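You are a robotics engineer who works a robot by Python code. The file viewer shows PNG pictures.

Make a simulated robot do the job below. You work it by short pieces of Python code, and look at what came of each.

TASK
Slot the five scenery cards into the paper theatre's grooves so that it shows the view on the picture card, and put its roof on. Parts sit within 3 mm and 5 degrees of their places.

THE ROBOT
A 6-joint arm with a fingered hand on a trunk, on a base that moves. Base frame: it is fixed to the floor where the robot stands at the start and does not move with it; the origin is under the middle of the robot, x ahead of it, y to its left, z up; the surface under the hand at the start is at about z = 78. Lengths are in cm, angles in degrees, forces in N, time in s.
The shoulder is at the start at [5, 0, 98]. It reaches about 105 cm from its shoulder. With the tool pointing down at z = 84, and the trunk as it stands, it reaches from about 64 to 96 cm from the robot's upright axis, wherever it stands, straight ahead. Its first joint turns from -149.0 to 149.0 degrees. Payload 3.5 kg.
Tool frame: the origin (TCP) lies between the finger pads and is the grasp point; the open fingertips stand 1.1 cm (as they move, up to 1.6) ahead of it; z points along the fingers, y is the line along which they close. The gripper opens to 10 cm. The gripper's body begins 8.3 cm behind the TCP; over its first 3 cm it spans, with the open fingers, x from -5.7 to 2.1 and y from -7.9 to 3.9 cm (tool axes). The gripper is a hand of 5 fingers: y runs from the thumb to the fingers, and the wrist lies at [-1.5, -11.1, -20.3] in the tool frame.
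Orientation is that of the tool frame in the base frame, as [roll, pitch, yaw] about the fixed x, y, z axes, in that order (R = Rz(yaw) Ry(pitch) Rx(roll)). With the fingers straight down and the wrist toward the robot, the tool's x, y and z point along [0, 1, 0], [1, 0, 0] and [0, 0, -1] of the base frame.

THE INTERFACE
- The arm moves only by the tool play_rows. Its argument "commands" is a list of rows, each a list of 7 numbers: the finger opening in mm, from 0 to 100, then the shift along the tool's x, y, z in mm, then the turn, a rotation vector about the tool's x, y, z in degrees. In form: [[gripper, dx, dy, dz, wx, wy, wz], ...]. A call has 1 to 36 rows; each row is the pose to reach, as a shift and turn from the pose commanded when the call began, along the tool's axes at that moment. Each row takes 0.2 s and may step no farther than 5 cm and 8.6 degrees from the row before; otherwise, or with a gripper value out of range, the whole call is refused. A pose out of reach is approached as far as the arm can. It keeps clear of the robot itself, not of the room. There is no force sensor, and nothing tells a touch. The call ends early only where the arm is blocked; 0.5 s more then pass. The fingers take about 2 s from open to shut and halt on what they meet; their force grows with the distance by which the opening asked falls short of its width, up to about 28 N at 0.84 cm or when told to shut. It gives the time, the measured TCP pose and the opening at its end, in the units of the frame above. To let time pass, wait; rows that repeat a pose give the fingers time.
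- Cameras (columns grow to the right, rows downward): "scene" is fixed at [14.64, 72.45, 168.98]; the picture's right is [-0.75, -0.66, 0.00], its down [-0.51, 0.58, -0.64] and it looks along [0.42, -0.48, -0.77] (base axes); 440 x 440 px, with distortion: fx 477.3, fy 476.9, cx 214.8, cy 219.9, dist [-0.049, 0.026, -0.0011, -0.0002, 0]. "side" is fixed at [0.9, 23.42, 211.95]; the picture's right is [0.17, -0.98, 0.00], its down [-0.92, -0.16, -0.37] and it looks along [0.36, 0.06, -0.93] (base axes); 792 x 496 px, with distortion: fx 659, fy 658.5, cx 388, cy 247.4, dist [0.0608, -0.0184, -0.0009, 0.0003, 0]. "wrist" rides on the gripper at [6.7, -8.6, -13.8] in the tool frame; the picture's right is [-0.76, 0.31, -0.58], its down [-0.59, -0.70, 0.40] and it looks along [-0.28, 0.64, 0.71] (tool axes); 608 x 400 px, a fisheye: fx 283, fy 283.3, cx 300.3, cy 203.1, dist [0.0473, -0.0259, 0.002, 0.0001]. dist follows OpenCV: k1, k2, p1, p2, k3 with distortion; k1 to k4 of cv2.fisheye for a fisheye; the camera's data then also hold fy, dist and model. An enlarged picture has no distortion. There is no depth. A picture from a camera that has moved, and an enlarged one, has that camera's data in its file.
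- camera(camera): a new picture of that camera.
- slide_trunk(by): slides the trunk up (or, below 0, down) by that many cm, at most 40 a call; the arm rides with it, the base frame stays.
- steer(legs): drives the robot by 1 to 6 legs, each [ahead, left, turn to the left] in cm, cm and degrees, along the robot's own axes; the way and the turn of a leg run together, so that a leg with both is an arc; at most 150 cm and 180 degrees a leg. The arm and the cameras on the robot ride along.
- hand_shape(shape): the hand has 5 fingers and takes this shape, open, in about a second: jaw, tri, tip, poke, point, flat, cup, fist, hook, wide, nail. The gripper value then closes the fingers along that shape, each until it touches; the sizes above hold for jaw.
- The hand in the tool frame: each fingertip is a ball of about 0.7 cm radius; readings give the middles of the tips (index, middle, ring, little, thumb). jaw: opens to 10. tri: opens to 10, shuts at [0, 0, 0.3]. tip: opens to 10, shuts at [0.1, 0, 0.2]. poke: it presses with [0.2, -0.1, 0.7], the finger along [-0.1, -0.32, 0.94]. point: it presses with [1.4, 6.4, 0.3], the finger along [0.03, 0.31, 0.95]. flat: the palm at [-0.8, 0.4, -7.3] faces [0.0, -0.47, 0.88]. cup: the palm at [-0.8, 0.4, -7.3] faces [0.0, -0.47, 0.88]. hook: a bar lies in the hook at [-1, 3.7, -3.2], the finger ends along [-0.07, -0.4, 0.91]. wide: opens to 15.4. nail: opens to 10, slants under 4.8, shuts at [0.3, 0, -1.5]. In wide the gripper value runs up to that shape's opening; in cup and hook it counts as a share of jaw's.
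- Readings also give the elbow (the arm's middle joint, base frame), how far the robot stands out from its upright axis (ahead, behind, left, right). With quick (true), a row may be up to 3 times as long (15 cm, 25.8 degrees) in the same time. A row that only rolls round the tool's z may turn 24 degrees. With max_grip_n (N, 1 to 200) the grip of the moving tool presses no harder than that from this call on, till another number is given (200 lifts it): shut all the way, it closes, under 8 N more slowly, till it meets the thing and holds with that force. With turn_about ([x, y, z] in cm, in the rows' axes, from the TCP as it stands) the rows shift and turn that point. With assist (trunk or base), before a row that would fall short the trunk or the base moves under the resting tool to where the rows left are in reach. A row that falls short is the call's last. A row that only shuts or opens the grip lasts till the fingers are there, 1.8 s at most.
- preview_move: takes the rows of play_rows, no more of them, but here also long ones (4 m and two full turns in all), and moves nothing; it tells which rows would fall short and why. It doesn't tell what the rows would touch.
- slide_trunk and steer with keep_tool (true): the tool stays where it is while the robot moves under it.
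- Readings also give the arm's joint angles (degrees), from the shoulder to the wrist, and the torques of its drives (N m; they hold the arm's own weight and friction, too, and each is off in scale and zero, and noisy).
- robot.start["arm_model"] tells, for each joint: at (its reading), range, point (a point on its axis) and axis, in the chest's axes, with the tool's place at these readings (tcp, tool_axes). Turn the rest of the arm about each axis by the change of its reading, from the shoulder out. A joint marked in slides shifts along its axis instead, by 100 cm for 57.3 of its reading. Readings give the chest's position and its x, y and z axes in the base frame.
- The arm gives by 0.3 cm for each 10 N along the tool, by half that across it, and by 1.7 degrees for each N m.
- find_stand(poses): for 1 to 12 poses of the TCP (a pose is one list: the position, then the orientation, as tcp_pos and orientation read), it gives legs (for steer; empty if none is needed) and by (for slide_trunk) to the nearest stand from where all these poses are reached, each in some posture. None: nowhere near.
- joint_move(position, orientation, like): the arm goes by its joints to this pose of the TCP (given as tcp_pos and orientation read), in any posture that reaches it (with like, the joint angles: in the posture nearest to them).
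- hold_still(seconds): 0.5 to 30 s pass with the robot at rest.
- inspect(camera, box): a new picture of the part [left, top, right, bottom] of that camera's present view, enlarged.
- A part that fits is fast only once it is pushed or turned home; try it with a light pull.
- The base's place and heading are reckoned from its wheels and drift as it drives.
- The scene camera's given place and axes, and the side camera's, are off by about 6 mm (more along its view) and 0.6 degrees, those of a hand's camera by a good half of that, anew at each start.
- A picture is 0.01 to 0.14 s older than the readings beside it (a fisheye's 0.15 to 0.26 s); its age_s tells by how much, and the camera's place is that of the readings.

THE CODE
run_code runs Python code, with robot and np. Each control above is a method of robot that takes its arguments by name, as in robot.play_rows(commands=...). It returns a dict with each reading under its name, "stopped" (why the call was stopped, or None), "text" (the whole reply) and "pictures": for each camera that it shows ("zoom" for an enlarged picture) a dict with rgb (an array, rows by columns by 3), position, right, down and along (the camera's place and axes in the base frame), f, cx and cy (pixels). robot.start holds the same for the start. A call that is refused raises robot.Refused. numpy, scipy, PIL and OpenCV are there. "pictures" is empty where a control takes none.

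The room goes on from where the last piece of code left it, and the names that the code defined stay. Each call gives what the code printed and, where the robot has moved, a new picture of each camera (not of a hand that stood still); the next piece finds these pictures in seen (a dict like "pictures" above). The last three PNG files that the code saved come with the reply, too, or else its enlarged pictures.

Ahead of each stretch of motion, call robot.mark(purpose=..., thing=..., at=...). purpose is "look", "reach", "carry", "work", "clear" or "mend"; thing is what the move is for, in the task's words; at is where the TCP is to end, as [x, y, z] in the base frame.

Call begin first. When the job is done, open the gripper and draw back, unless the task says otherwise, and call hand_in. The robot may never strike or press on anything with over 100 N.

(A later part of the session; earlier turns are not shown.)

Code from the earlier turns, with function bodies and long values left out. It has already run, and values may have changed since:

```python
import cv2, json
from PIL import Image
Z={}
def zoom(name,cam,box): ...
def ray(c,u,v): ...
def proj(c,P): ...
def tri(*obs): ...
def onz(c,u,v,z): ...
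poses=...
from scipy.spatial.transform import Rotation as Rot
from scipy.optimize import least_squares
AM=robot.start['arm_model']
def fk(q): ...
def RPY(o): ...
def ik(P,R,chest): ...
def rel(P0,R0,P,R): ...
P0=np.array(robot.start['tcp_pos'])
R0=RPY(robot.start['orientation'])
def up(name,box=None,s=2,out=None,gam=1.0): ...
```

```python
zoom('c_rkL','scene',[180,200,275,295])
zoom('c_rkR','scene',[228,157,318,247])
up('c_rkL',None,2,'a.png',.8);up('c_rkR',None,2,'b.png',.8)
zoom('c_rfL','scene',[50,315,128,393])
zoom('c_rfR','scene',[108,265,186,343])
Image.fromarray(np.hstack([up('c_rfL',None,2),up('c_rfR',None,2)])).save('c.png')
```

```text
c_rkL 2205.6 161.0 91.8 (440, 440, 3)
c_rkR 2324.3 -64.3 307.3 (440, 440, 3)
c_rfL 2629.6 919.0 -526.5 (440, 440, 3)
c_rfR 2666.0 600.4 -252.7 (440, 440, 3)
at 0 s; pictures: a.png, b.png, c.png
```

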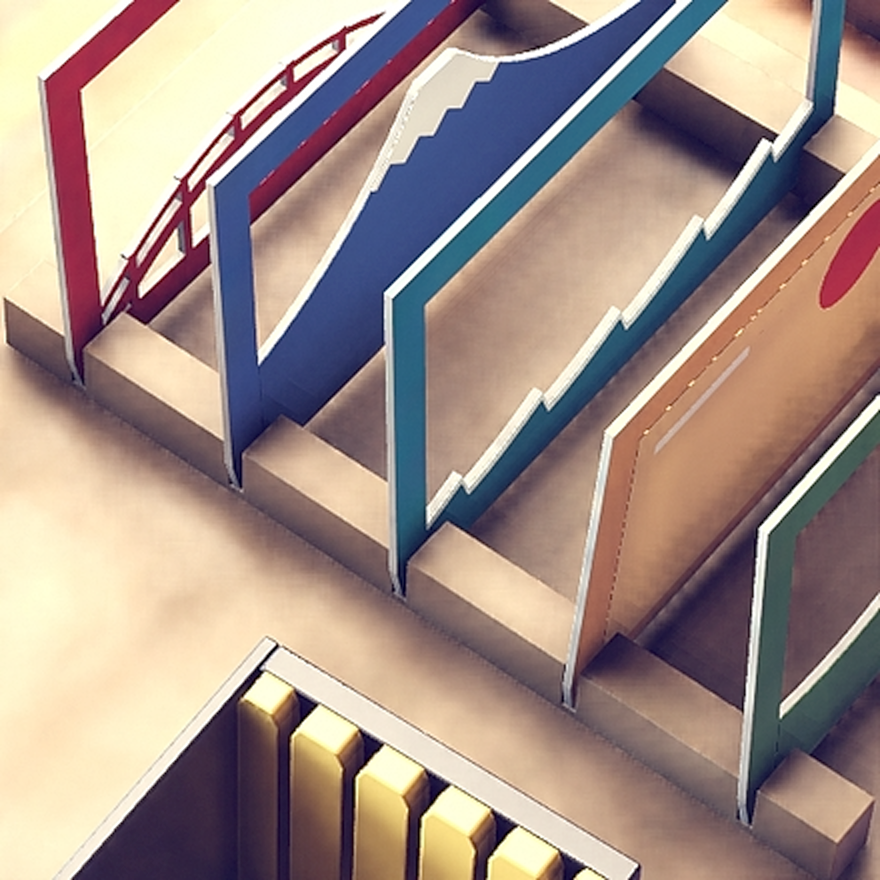

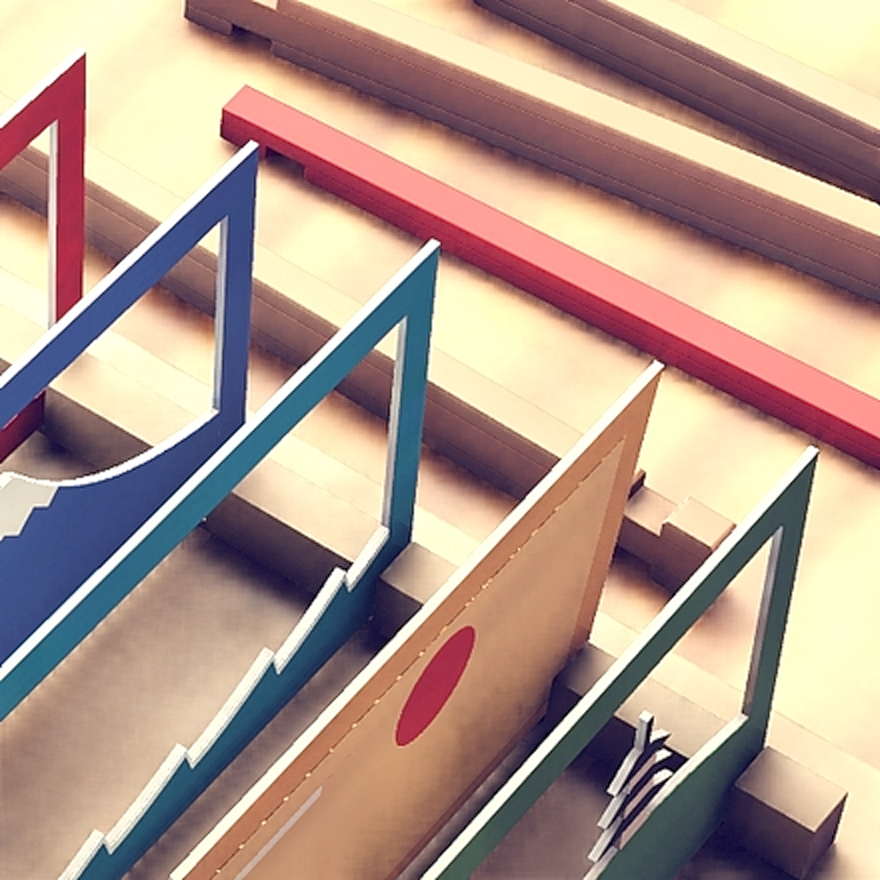

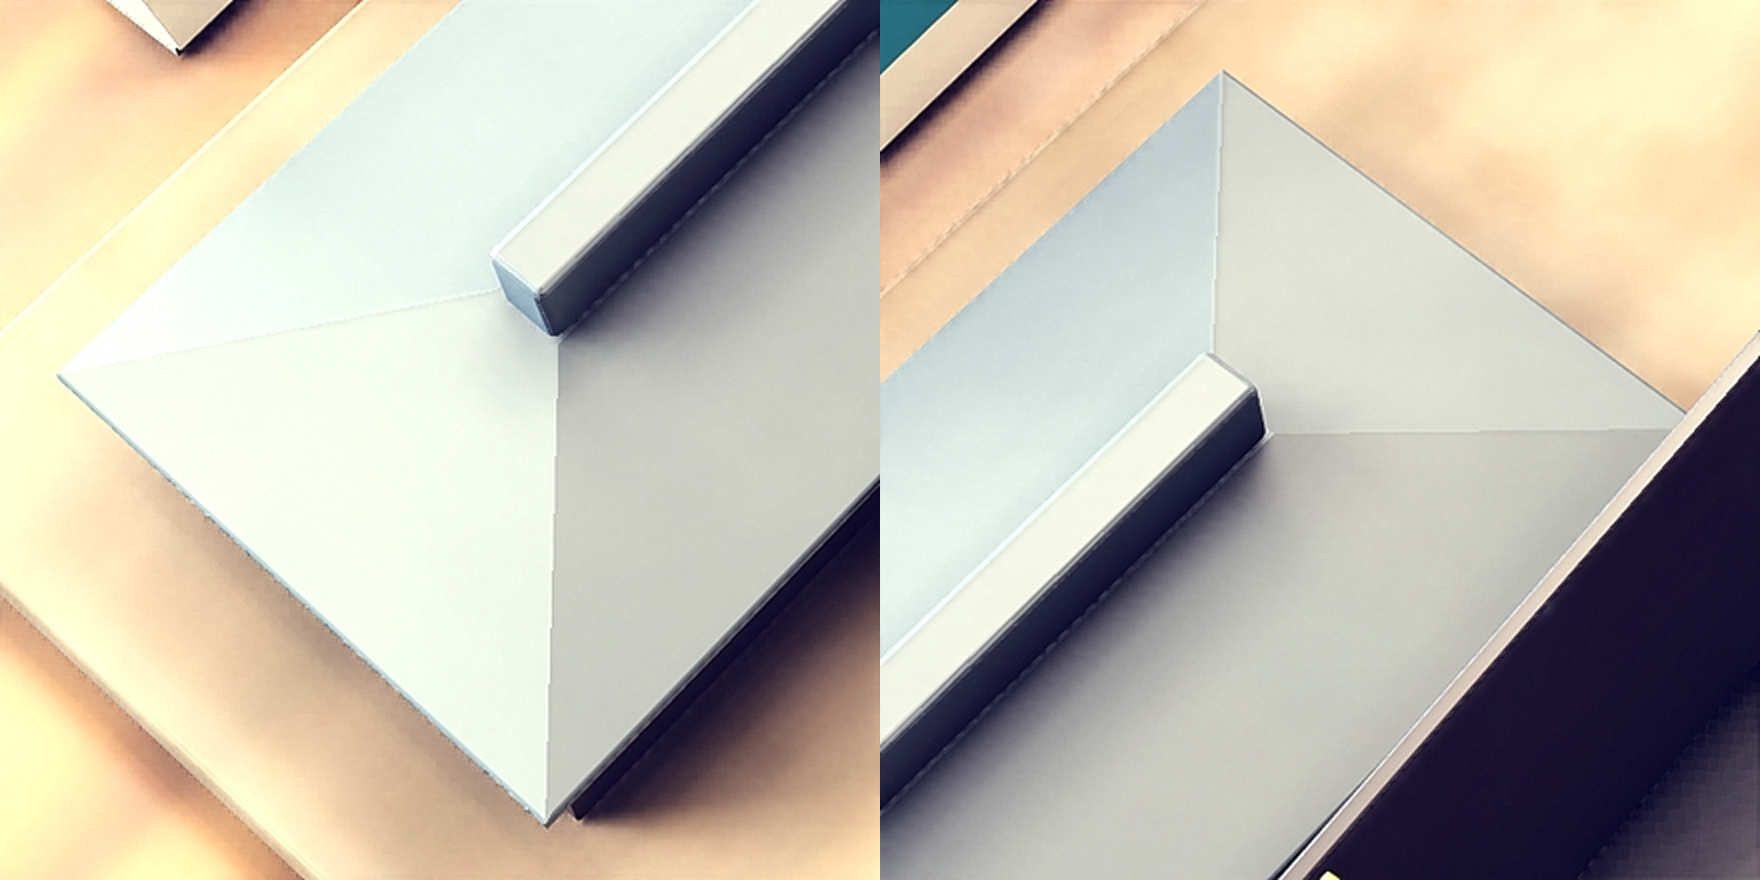

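```python
robot.mark(purpose='reach',thing='sky scenery card',at=[52.3,16.8,112.8])
r=robot.steer(legs=[[-22,12,0]]);print(r['text'])
r=robot.hand_shape(shape='tri');print(r['text'])
```

```text
time: 2.1
tcp_pos: [52.66, 16.63, 112.9]
orientation: [-179.9, 0.1, 89.8]
grip_width: 9.98
shape: jaw
fingertips: [[0.56, 5.5, 0.04], [-1.11, 5.75, 0.38], [-2.83, 5.73, 0.02], [-4.3, 5.3, -2.11], [-0.03, -5.8, 0.3]]
joint angles: [-3.3, 122.5, 0.0, 10.9, -2.1, -84.8, 2.8]
joint torques: [-1.05, 19.12, 0.21, 11.71, 0.18, 0.83, -0.16]
elbow: [31.37, 14.69, 128.43]
trunk travel left (down, up): [-47.5, 23.5]
robot x, y, heading: [-21.52, 12.1, -0.3]
stands out: [81.4, 34.5, 31.6, 31.3]
chest position: [-20.2, 12.05, 98.02]
chest axes: [[0.9999, -0.0029, -0.0134], [0.0029, 1.0, -0.0008], [0.0134, 0.0008, 0.9999]]
time: 3.0
tcp_pos: [52.69, 16.6, 112.9]
orientation: [-179.9, 0.1, 89.8]
grip_width: 9.99
shape: tri
fingertips: [[0.75, 5.53, -0.01], [-0.88, 5.67, 0.35], [-2.33, -1.56, -3.61], [-3.45, -1.41, -4.21], [-0.03, -5.8, 0.3]]
joint angles: [-3.3, 122.5, 0.0, 10.9, -2.1, -84.8, 2.8]
joint torques: [-1.15, 18.55, 0.23, 12.12, 0.16, 0.86, -0.13]
elbow: [31.37, 14.69, 128.43]
trunk travel left (down, up): [-47.5, 23.5]
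robot x, y, heading: [-21.49, 12.09, -0.3]
stands out: [81.4, 34.5, 31.6, 31.3]
chest position: [-20.16, 12.03, 98.02]
chest axes: [[0.9999, -0.003, -0.0135], [0.0029, 1.0, -0.0008], [0.0135, 0.0007, 0.9999]]
at 3 s; pictures: scene, wrist, side
```

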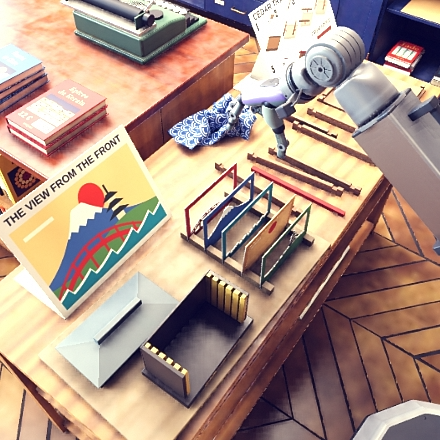

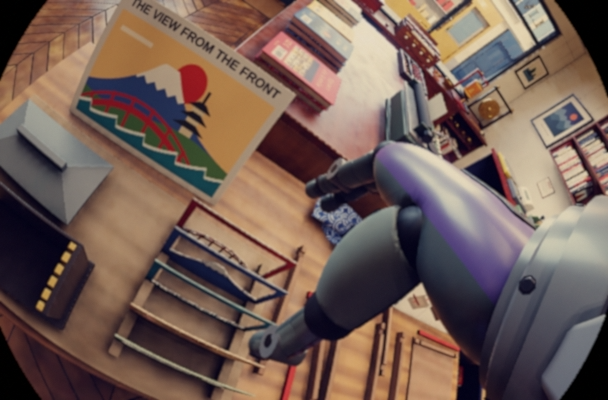

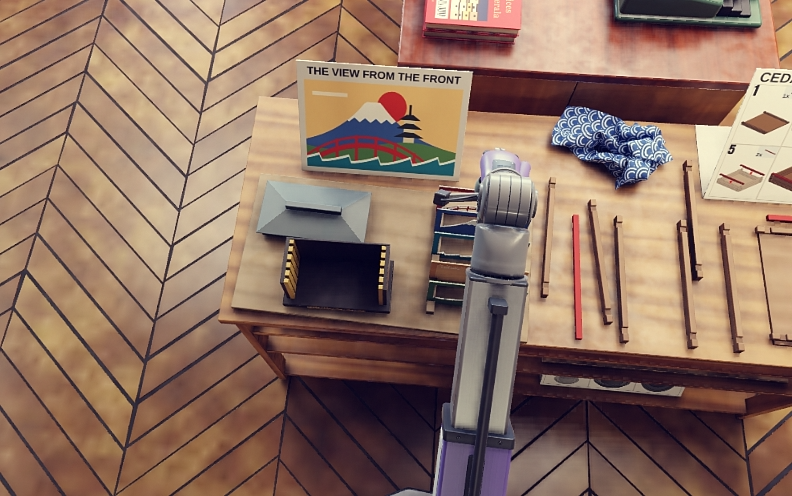

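```python
ST={}
ST[1]=r
Z['w1']=seen['wrist']
zoom('w1_rack','wrist',[105,190,305,400])
zoom('w1_th','wrist',[10,215,110,335])
zoom('w1_roof','wrist',[0,90,120,230])
print({a:b for a,b in Z['w1_rack'].items() if a!='rgb'})
up('w1_rack',None,2,'a.png',.8);up('w1_th',None,2,'b.png',.7);up('w1_roof',None,2,'c.png',.7);
```

```text
w1_rack 572.6 584.8 30.8 (608, 608, 3)
w1_th 599.3 1075.2 45.2 (608, 608, 3)
w1_roof 529.0 993.2 450.4 (608, 608, 3)
{'position': array([ 43.89,  23.38, 126.64]), 'right': array([ 0.3 , -0.76,  0.58]), 'down': array([-0.71, -0.59, -0.4 ]), 'along': array([ 0.64, -0.29, -0.71]), 'f': 572.6, 'cx': 584.8, 'cy': 30.8, 'age_s': 0.19}
at 3 s; pictures: a.png, b.png, c.png
```

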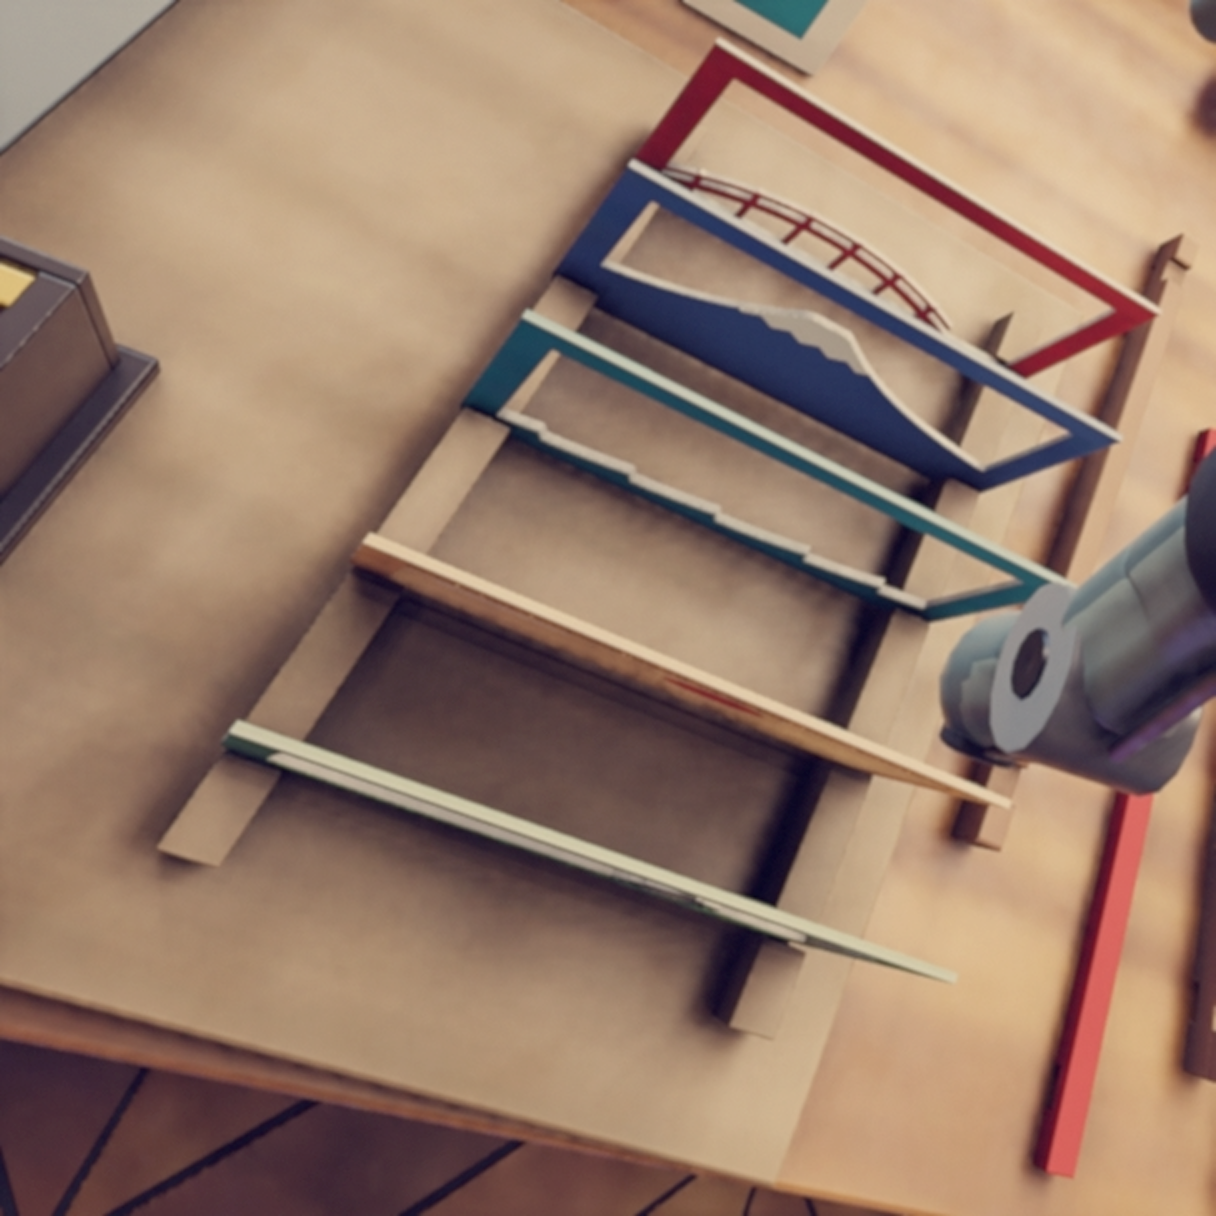

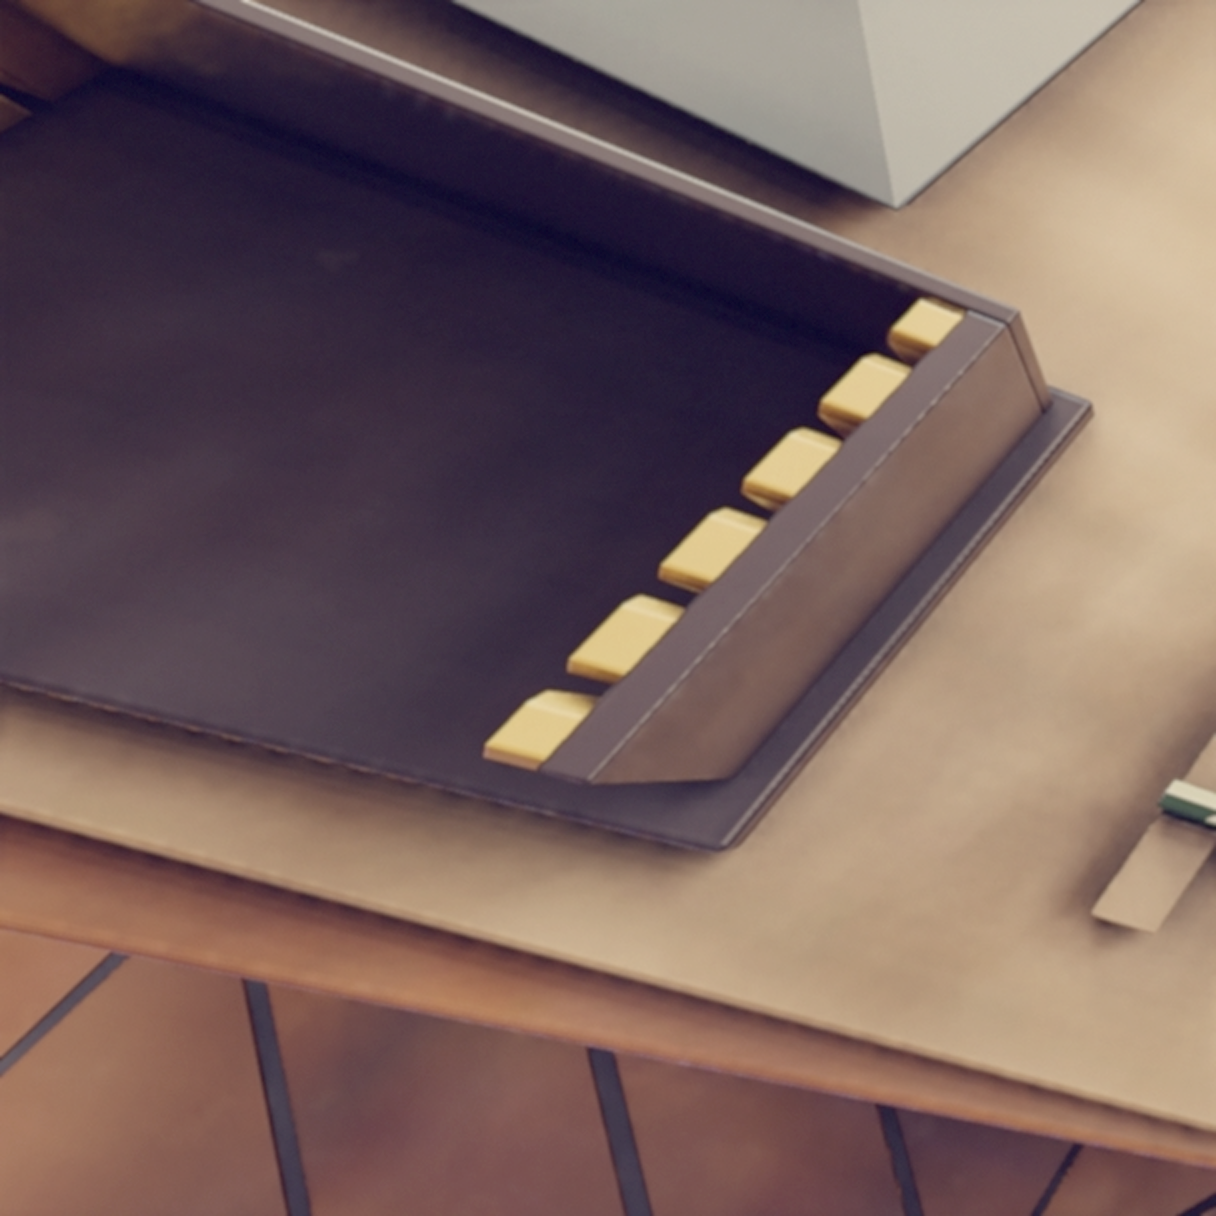

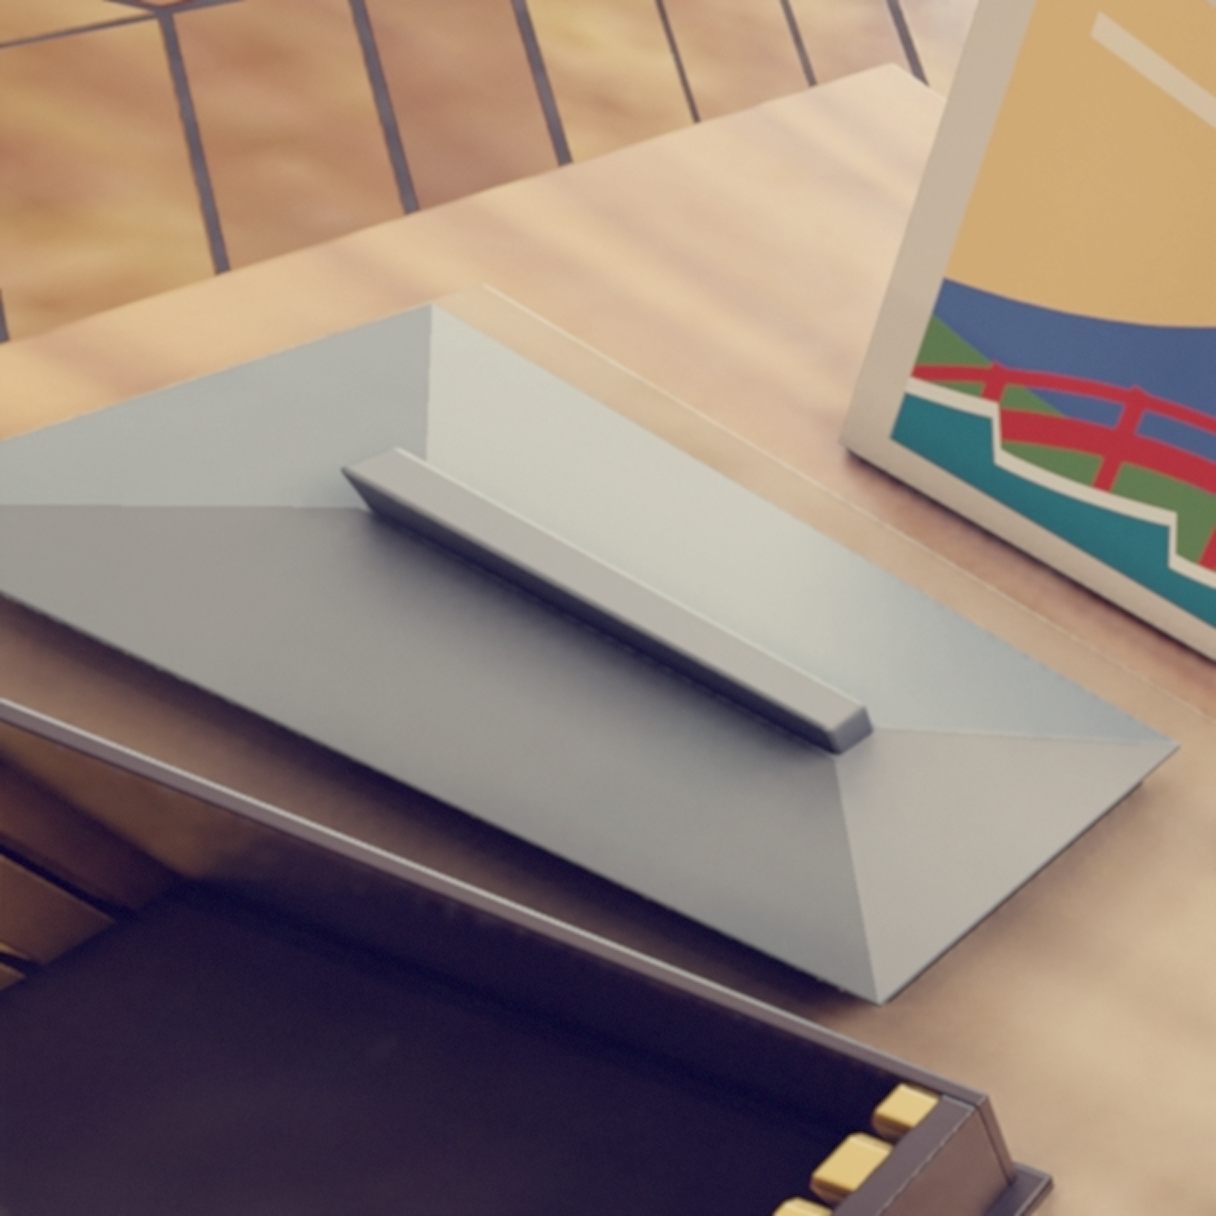

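```python
def tips(r):
    R=RPY(r['orientation']);return np.array(r['tcp_pos'])+np.array(r['fingertips'])@R.T
zoom('c1_hand','scene',[218,88,296,166])
zoom('w1_hand','wrist',[235,160,385,375])
def over(name,pts,s=2,gam=.8,rad=None,box=None):
    c=Z[name] if isinstance(name,str) else name
    im=up(c,None,s,None,gam).copy()
    for P in np.atleast_2d(pts):
        p=(proj(c,P)[0]+.5)*s-.5
        if not np.all(np.abs(p)<1e4): continue
        cv2.drawMarker(im,(int(round(p[0])),int(round(p[1]))),(0,255,0),cv2.MARKER_CROSS,9,1)
        if rad:
            d=np.array(P)-c['position'];d/=np.linalg.norm(d);a=np.cross(d,[0,1,.1]);a/=np.linalg.norm(a);b=np.cross(d,a)
            t=np.linspace(0,2*np.pi,60);q=(proj(c,P+rad*(np.outer(np.cos(t),a)+np.outer(np.sin(t),b)))+.5)*s-.5
            cv2.polylines(im,[np.round(q).astype(np.int32)],True,(0,255,0),1)
    if box: im=im[box[1]:box[3],box[0]:box[2]]
    return im
def save(im,n): Image.fromarray(im).save(n)
save(over('c1_hand',tips(ST[1]),rad=.7),'a.png');save(over('w1_hand',tips(ST[1]),rad=.7),'b.png')
save(over('c_hand0',tips(robot.start),rad=.7),'c.png')
```

```text
c1_hand 2671.6 -17.2 741.8 (440, 440, 3)
w1_hand 705.5 274.6 110.8 (608, 608, 3)
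at 3 s; pictures: a.png, b.png, c.png
```

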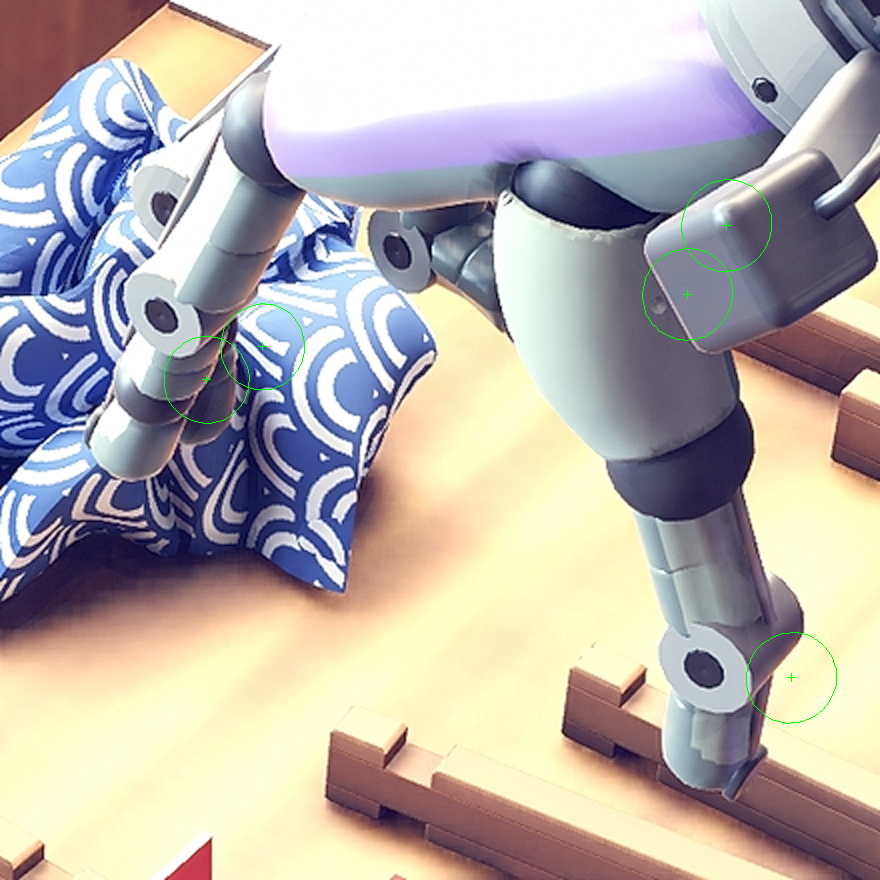

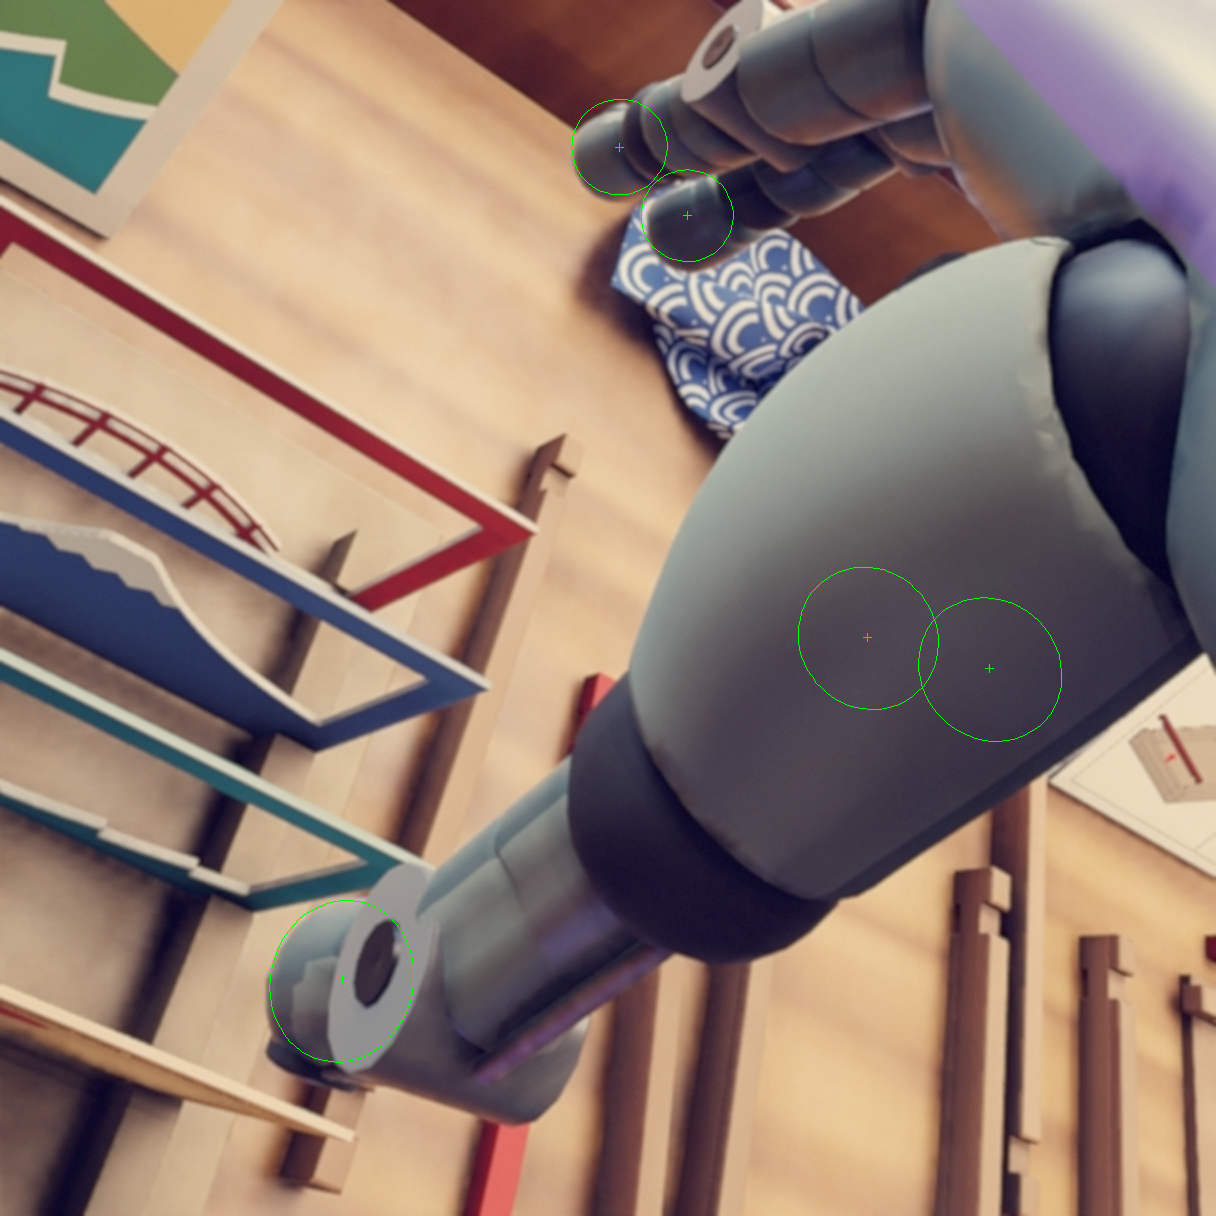

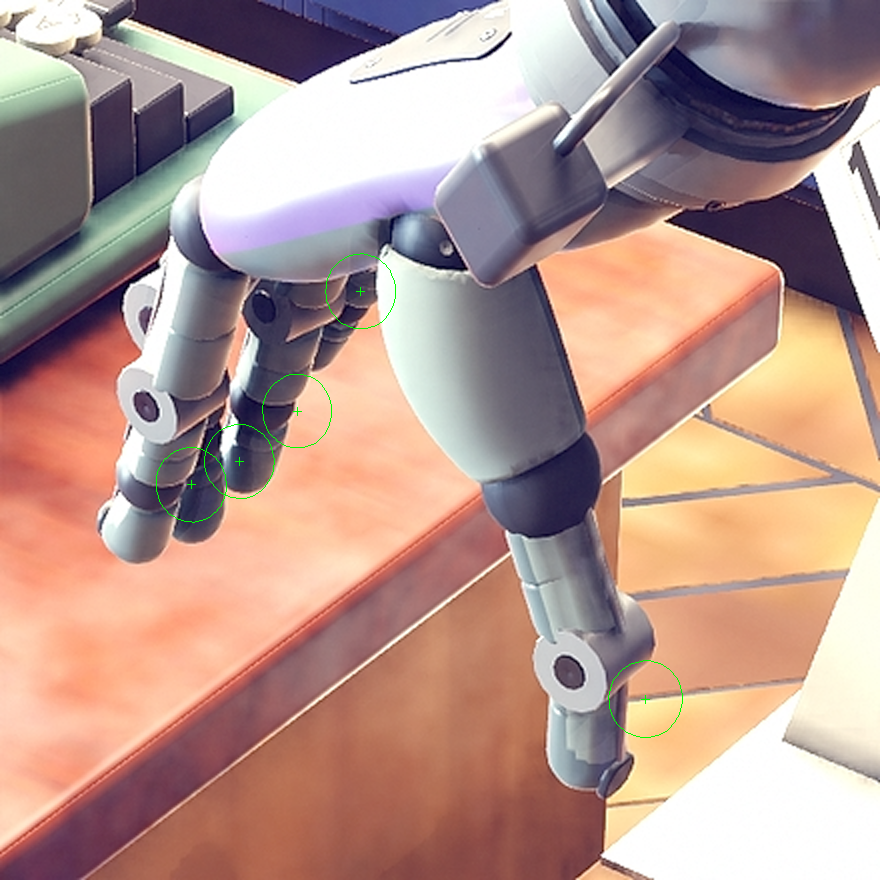

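```python
OBS=[]
def ob(img,s,sig=1.0,**kw):
    for k,(u,v) in kw.items(): OBS.append((img,k,(u+.5)/s-.5,(v+.5)/s-.5,sig))
ob('c_rkL',2,red_L=(43,78),blue_L=(212,182),teal_L=(389,294),sky_L=(610,433),green_L=(764,526))
ob('c_rkR',2,red_R=(82,51),blue_R=(254,143),teal_R=(435,242),sky_R=(658,363),green_R=(813,449))
ob('s_r1',1,red_L=(124,38.5),red_R=(714,102),blue_L=(109,182),blue_R=(707,248),teal_L=(93,332),teal_R=(700,401))
ob('s_r2',1,teal_R=(716,30),sky_L=(118,140),sky_R=(708,207),green_L=(106,261),green_R=(703,329))
ob('w1_rack',2,red_L=(718,41),red_R=(1159,311),blue_L=(631,162),blue_R=(1121,437),teal_L=(526,314),sky_L=(368,538),sky_R=(1012,804),green_L=(235,726),green_R=(955,978))
ob('c_thL',2,th_BL=(101,150),th_FL=(609,521),th_FLi=(639,483),th_bFL=(676,858),th_bBL=(122,441),th_wFL=(632,762))
ob('c_thR',2,th_BR=(228,81),th_FR=(712,376),th_FRi=(688,407),th_bFR=(762,689),th_pR5f=(626,742),th_pR5b=(576,709),th_pR4f=(558,696),th_pR4b=(495,655),th_pR3f=(479,645),th_pR3b=(414,603),th_pR2f=(397,594),th_pR2b=(335,553),th_pR1f=(318,542),th_pR1b=(257,503),th_pR0f=(241,492))
ob('s_th2',2,th_BL=(197,59),th_BR=(1437,146),th_FL=(119,606),th_FLi=(165,609),th_FR=(1394,696),th_FRi=(1349,693),th_bFL=(154,866),th_bFR=(1436,957),th_bBR=(1483,343),th_pL5f=(296,800),th_pR5f=(1306,873),th_wFL=(206,790),th_wFR=(1397,875))
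ob('w1_th',2,th_BR=(1017,312),th_FR=(589,784),th_FRi=(541,770),th_bFR=(724,848),th_bBR=(1092,402),th_wFR=(729,778))
ob('c_rfL',2,rf_BL=(58,374),rf_FL=(547,822),rf_rFL=(541,294),rf_rBL=(491,258))
ob('c_rfR',2,rf_BR=(344,70),rf_rBR=(330,351),rf_rFR=(378,387))
ob('s_roof',1,rf_BL=(117,51),rf_BR=(741,122),rf_FL=(49,361),rf_rFL=(222,199),rf_rBL=(228,170),rf_rFR=(557,237),rf_rBR=(561,208))
ob('w1_roof',2,rf_BL=(432,304),rf_BR=(1180,745),rf_FR=(880,1002),rf_rFL=(342,469),rf_rBL=(398,447),rf_rFR=(833,735),rf_rBR=(866,706))
ob('c1_hand',2,2.,tip_1_0=(131,441),tip_1_4=(710,745))
ob('w1_hand',2,2.,tip_1_0=(619,153),tip_1_1=(689,221),tip_1_4=(343,982))
CARDS=['sky','blue','green','red','teal']
PAR=dict(th_x=45.6,th_y=42,th_a=5.7,th_z=86,th_w=10.75,th_wi=10.,th_f=-5,th_b=5,th_z0=75,th_bw=11.5,th_bf=-6,th_bb=5.5,th_pw=9.2,th_p=1.7,th_g=.4,th_g0=0,th_pf=-5,
  rf_x=60,rf_y=50,rf_a=2.5,rf_z=77,rf_w=12,rf_d=6.5,rf_rw=6.2,rf_rd=.5,rf_rz=80,cw=9.8,cz=87,ca=3)
for k,p in dict(red=(66.7,14),blue=(61.4,13.7),teal=(56,13.4),sky=(49.7,13),green=(45.4,12.8)).items(): PAR[k+'_x'],PAR[k+'_y']=p;PAR[k+'_a']=3
PRI={}
for c,sp,sa in (('c',.6,.6),('s',.6,.6),('w',.25,.3)):
    for i in range(6): PAR[f'{c}{i}']=0.;PRI[f'{c}{i}']=(0,(sp*(1.6 if i==2 else 1)) if i<3 else sa)
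def Rz(a): a=np.radians(a);return np.array([[np.cos(a),-np.sin(a),0],[np.sin(a),np.cos(a),0],[0,0,1]])
def thp(p,x,y,z): return np.array([p['th_x'],p['th_y'],0])+Rz(p['th_a'])@np.array([x,y,z])
def gx(p,i): return p['th_g0']+(2-i)*p['th_p']   # groove 0 = back
def pt(p,k):
    a=k.split('_')
    if a[0]=='tip': return tips(ST[int(a[1])])[int(a[2])]
    if a[0] in CARDS:
        return np.array([p[a[0]+'_x'],p[a[0]+'_y'],p['cz']])+Rz(p[a[0]+'_a'])@np.array([0,p['cw']*(1 if a[1]=='L' else -1),0])
    n=a[1];s=1 if 'L' in n else -1
    if a[0]=='th':
        if n[0]=='p':
            i=int(n[2]); x=(p['th_pf'] if i==5 else gx(p,i)+p['th_g']/2) if n[3]=='f' else gx(p,i-1)-p['th_g']/2
            return thp(p,x,s*p['th_pw'],p['th_z0'])
        if n[0]=='b': return thp(p,p['th_bf'] if 'F' in n else p['th_bb'],s*p['th_bw'],p['th_z0'])
        if n[0]=='w': return thp(p,p['th_f'],s*p['th_w'],p['th_z0'])
        return thp(p,p['th_f'] if 'F' in n else p['th_b'],s*(p['th_wi'] if 'i' in n else p['th_w']),p['th_z'])
    if a[0]=='rf':
        f=-1 if 'F' in n else 1
        l=[f*p['rf_rd'],s*p['rf_rw'],p['rf_rz']] if n[0]=='r' else [f*p['rf_d'],s*p['rf_w'],p['rf_z']]
        return np.array([p['rf_x'],p['rf_y'],0])+Rz(p['rf_a'])@np.array(l)
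PRI['th_g0']=(0,.001);PRI['ca']=(3,1)
def cam(name,p=None):
    p=p or PAR;c=dict(Z[name]);k=name[0]
    M=np.array([c['right'],c['down'],c['along']],float).T
    U,_,Vt=np.linalg.svd(M);M=U@Vt
    c['position']=np.array(c['position'])+M@np.array([p[k+'0'],p[k+'1'],p[k+'2']])
    M=M@Rot.from_rotvec(np.radians([p[k+'3'],p[k+'4'],p[k+'5']])).as_matrix()
    c['right'],c['down'],c['along']=M.T
    return c
def fit(verbose=True):
    keys=list(PAR)
    def res(x):
        p=dict(zip(keys,x));cs={n:cam(n,p) for n in set(o[0] for o in OBS)};out=[]
        for n,k,u,v,sg in OBS: out+=list((proj(cs[n],pt(p,k))[0]-[u,v])/sg)
        out+=[(p[k]-m)/s for k,(m,s) in PRI.items()]
        return np.array(out)
    s=least_squares(res,[PAR[k] for k in keys],loss='soft_l1',f_scale=2)
    PAR.update(zip(keys,map(float,s.x)));sd=np.sqrt(np.diag(np.linalg.pinv(s.jac.T@s.jac)))
    e=s.fun[:2*len(OBS)].reshape(-1,2)
    if verbose:
        print('rms',np.sqrt((e**2).mean()));print('  '.join(f'{k}={PAR[k]:.2f}({d:.2f})' for k,d in zip(keys,sd)))
        for o,ee in zip(OBS,e):
            if np.hypot(*ee)>2.2: print(o[:2],ee)
fit()
```

```text
rms 0.7196010786807512
th_x=43.91(0.11)  th_y=41.97(0.12)  th_a=5.88(0.18)  th_z=90.58(0.22)  th_w=10.35(0.06)  th_wi=9.64(0.06)  th_f=-4.60(0.04)  th_b=4.99(0.04)  th_z0=80.63(0.29)  th_bw=11.12(0.07)  th_bf=-5.98(0.04)  th_bb=5.33(0.04)  th_pw=8.83(0.06)  th_p=1.70(0.01)  th_g=0.36(0.02)  th_g0=0.00(0.00)  th_pf=-4.65(0.04)  rf_x=57.89(0.15)  rf_y=50.13(0.16)  rf_a=2.87(0.19)  rf_z=82.15(0.29)  rf_w=11.62(0.07)  rf_d=6.27(0.04)  rf_rw=5.96(0.04)  rf_rd=0.59(0.01)  rf_rz=85.06(0.27)  cw=9.45(0.06)  cz=91.36(0.22)  ca=3.00(1.00)  red_x=64.58(0.14)  red_y=14.96(0.10)  red_a=3.20(0.22)  blue_x=59.46(0.12)  blue_y=14.68(0.10)  blue_a=3.14(0.21)  teal_x=54.23(0.09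)  teal_y=14.39(0.10)  teal_a=3.03(0.21)  sky_x=48.07(0.07)  sky_y=14.06(0.10)  sky_a=3.15(0.20)  green_x=43.94(0.07)  green_y=13.83(0.10)  green_a=3.12(0.20)  c0=0.49(0.25)  c1=-0.85(0.17)  c2=-0.36(0.42)  c3=0.02(0.10)  c4=0.56(0.14)  c5=-0.45(0.15)  s0=-0.12(0.25)  s1=-0.34(0.25)  s2=0.30(0.57)  s3=0.18(0.11)  s4=-0.19(0.11)  s5=-0.17(0.17)  w0=0.00(0.05)  w1=-0.10(0.06)  w2=-0.09(0.09)  w3=-0.02(0.14)  w4=-0.01(0.13)  w5=0.02(0.14)
('w1_th', 'th_bFR') [-1.43  1.93]
('w1_th', 'th_wFR') [ 4.15 -1.07]
('c_rfL', 'rf_rFL') [-1.51  1.62]
('s_roof', 'rf_rFR') [-1.87  1.74]
at 3 s; pictures: none, as the robot has not moved
```

```python
from scipy.spatial.transform import Slerp
CUR={'r':ST[1]}
def pose(r=None):
    r=r or CUR['r'];return np.array(r['tcp_pos'],float),RPY(r['orientation'])
def Rd(yaw): return RPY([180,0,90+yaw])
def play(ps,**kw):
    # ps: list of (grip,P,R) in base frame
    P0,R0=pose()
    rows=[[float(g)]+[float(x) for x in rel(P0,R0,P,R)] for g,P,R in ps]
    r=robot.play_rows(commands=rows,**kw);CUR['r']=r
    print('t',r['time'],'tcp',r['tcp_pos'],r['orientation'],'grip',r['grip_width'],'stopped',r['stopped'],'| aim',np.round(ps[-1][1],2),np.round(Rot.from_matrix(ps[-1][2]).as_euler('xyz',degrees=True),2))
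    return r
def curve(pts,rad=3.):
    pts=[np.array(p,float) for p in pts];out=[pts[0]]
    for i in range(1,len(pts)-1):
        a,b,c=pts[i-1:i+2];rr=rad[i-1] if hasattr(rad,'__len__') else rad
        r1=min(rr,np.linalg.norm(a-b)*(.5 if i>1 else 1));r2=min(rr,np.linalg.norm(c-b)*(.5 if i<len(pts)-2 else 1))
        p=b+(a-b)/np.linalg.norm(a-b)*r1;q=b+(c-b)/np.linalg.norm(c-b)*r2
        for t in np.linspace(0,1,15): out.append((1-t)**2*p+2*t*(1-t)*b+t*t*q)
    out.append(pts[-1]);out=np.array(out)
    s=np.r_[0,np.cumsum(np.linalg.norm(np.diff(out,axis=0),axis=1)+1e-9)]
    return out,s
def path(pts,R1,g0,g1=None,vmax=3.5,rad=3.,turn=(0,1),gr=(0,1),start=None,nmin=2):
    P0,R0=start or pose();g1=g0 if g1 is None else g1
    c,s=curve([P0]+list(pts),rad);n=max(nmin,int(np.ceil(s[-1]/vmax*1.5)))
    sl=Slerp([0,1],Rot.from_matrix([R0,R1]));ps=[]
    for i in range(1,n+1):
        t=i/n;u=t*t*(3-2*t);P=np.array([np.interp(u*s[-1],s,c[:,j]) for j in range(3)])
        f=lambda ab:float(np.clip((u-ab[0])/(ab[1]-ab[0]),0,1))
        ps.append((g0+(g1-g0)*f(gr),P,sl(f(turn)).as_matrix()))
    return ps
robot.mark(purpose='reach',thing='sky scenery card',at=[48.55,14.1,95.5])
ST[2]=play(path([[48.55,14.1,101],[48.55,14.1,95.5]],Rd(3.15),100,26,vmax=3,gr=(0,.5),turn=(0,.7)))
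print(ST[2]['text'])
```

```text
t 6.2 tcp [48.48, 14.18, 95.46] [-180.0, 0.0, 93.2] grip 2.5 stopped None | aim [48.55 14.1  95.5 ] [180.     0.    93.15]
time: 6.2
tcp_pos: [48.48, 14.18, 95.46]
orientation: [-180.0, 0.0, 93.2]
grip_width: 2.5
shape: tri
fingertips: [[0.87, 2.03, 0.48], [-0.99, 1.98, 0.44], [-2.48, -1.69, -3.99], [-3.35, -1.58, -4.81], [-0.02, -2.14, 0.28]]
joint angles: [-0.2, 109.3, 0.0, 4.3, 2.0, -71.6, -3.2]
joint torques: [-0.96, 17.66, 0.43, 6.3, 0.25, 0.81, -0.14]
elbow: [26.41, 12.01, 113.21]
joints allow a turn about the tool's z of: [100.0, -50.0]
trunk travel left (down, up): [-47.5, 23.5]
robot x, y, heading: [-21.49, 12.09, -0.3]
stands out: [75.6, 34.5, 31.6, 31.3]
chest position: [-20.18, 12.02, 98.02]
chest axes: [[0.9999, -0.003, -0.0134], [0.0029, 1.0, -0.0007], [0.0134, 0.0006, 0.9999]]
at 6 s; pictures: scene, wrist, side
```

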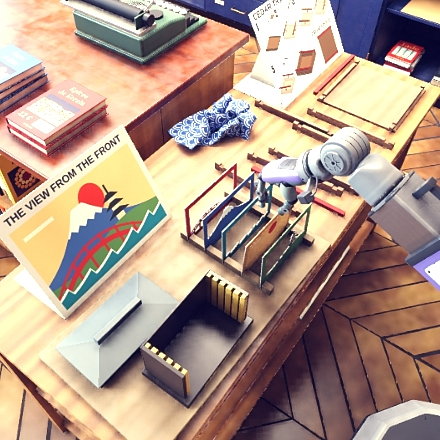

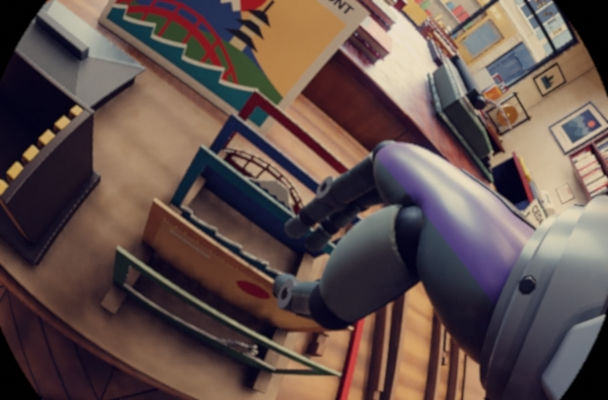

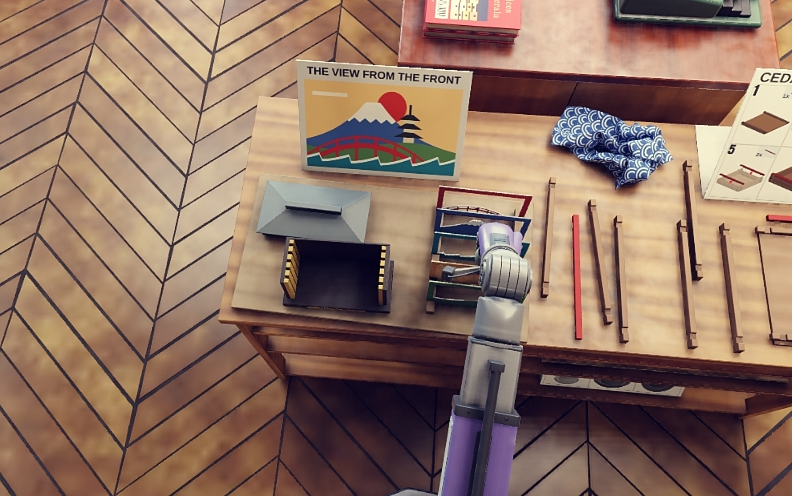

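```python
zoom('w2_rack','wrist',[100,80,350,390])
zoom('w2_th','wrist',[0,70,130,280])
zoom('c2_hand','scene',[235,155,315,235])
allp=lambda pre:[pt(PAR,k) for k in set(o[1] for o in OBS) if k.split('_')[0] in pre]
save(over(cam('w2_rack'),allp(CARDS)),'a.png');save(over(cam('w2_th'),allp(['th','rf']),gam=.65),'b.png');save(over(cam('c2_hand'),tips(ST[2])[[0,1,4]],rad=.7),'c.png')
```

```text
w2_rack 405.6 468.0 224.4 (608, 608, 3)
w2_th 234.1 501.7 501.7 (608, 608, 3)
c2_hand 2615.8 -110.9 356.7 (440, 440, 3)
at 6 s; pictures: a.png, b.png, c.png
```

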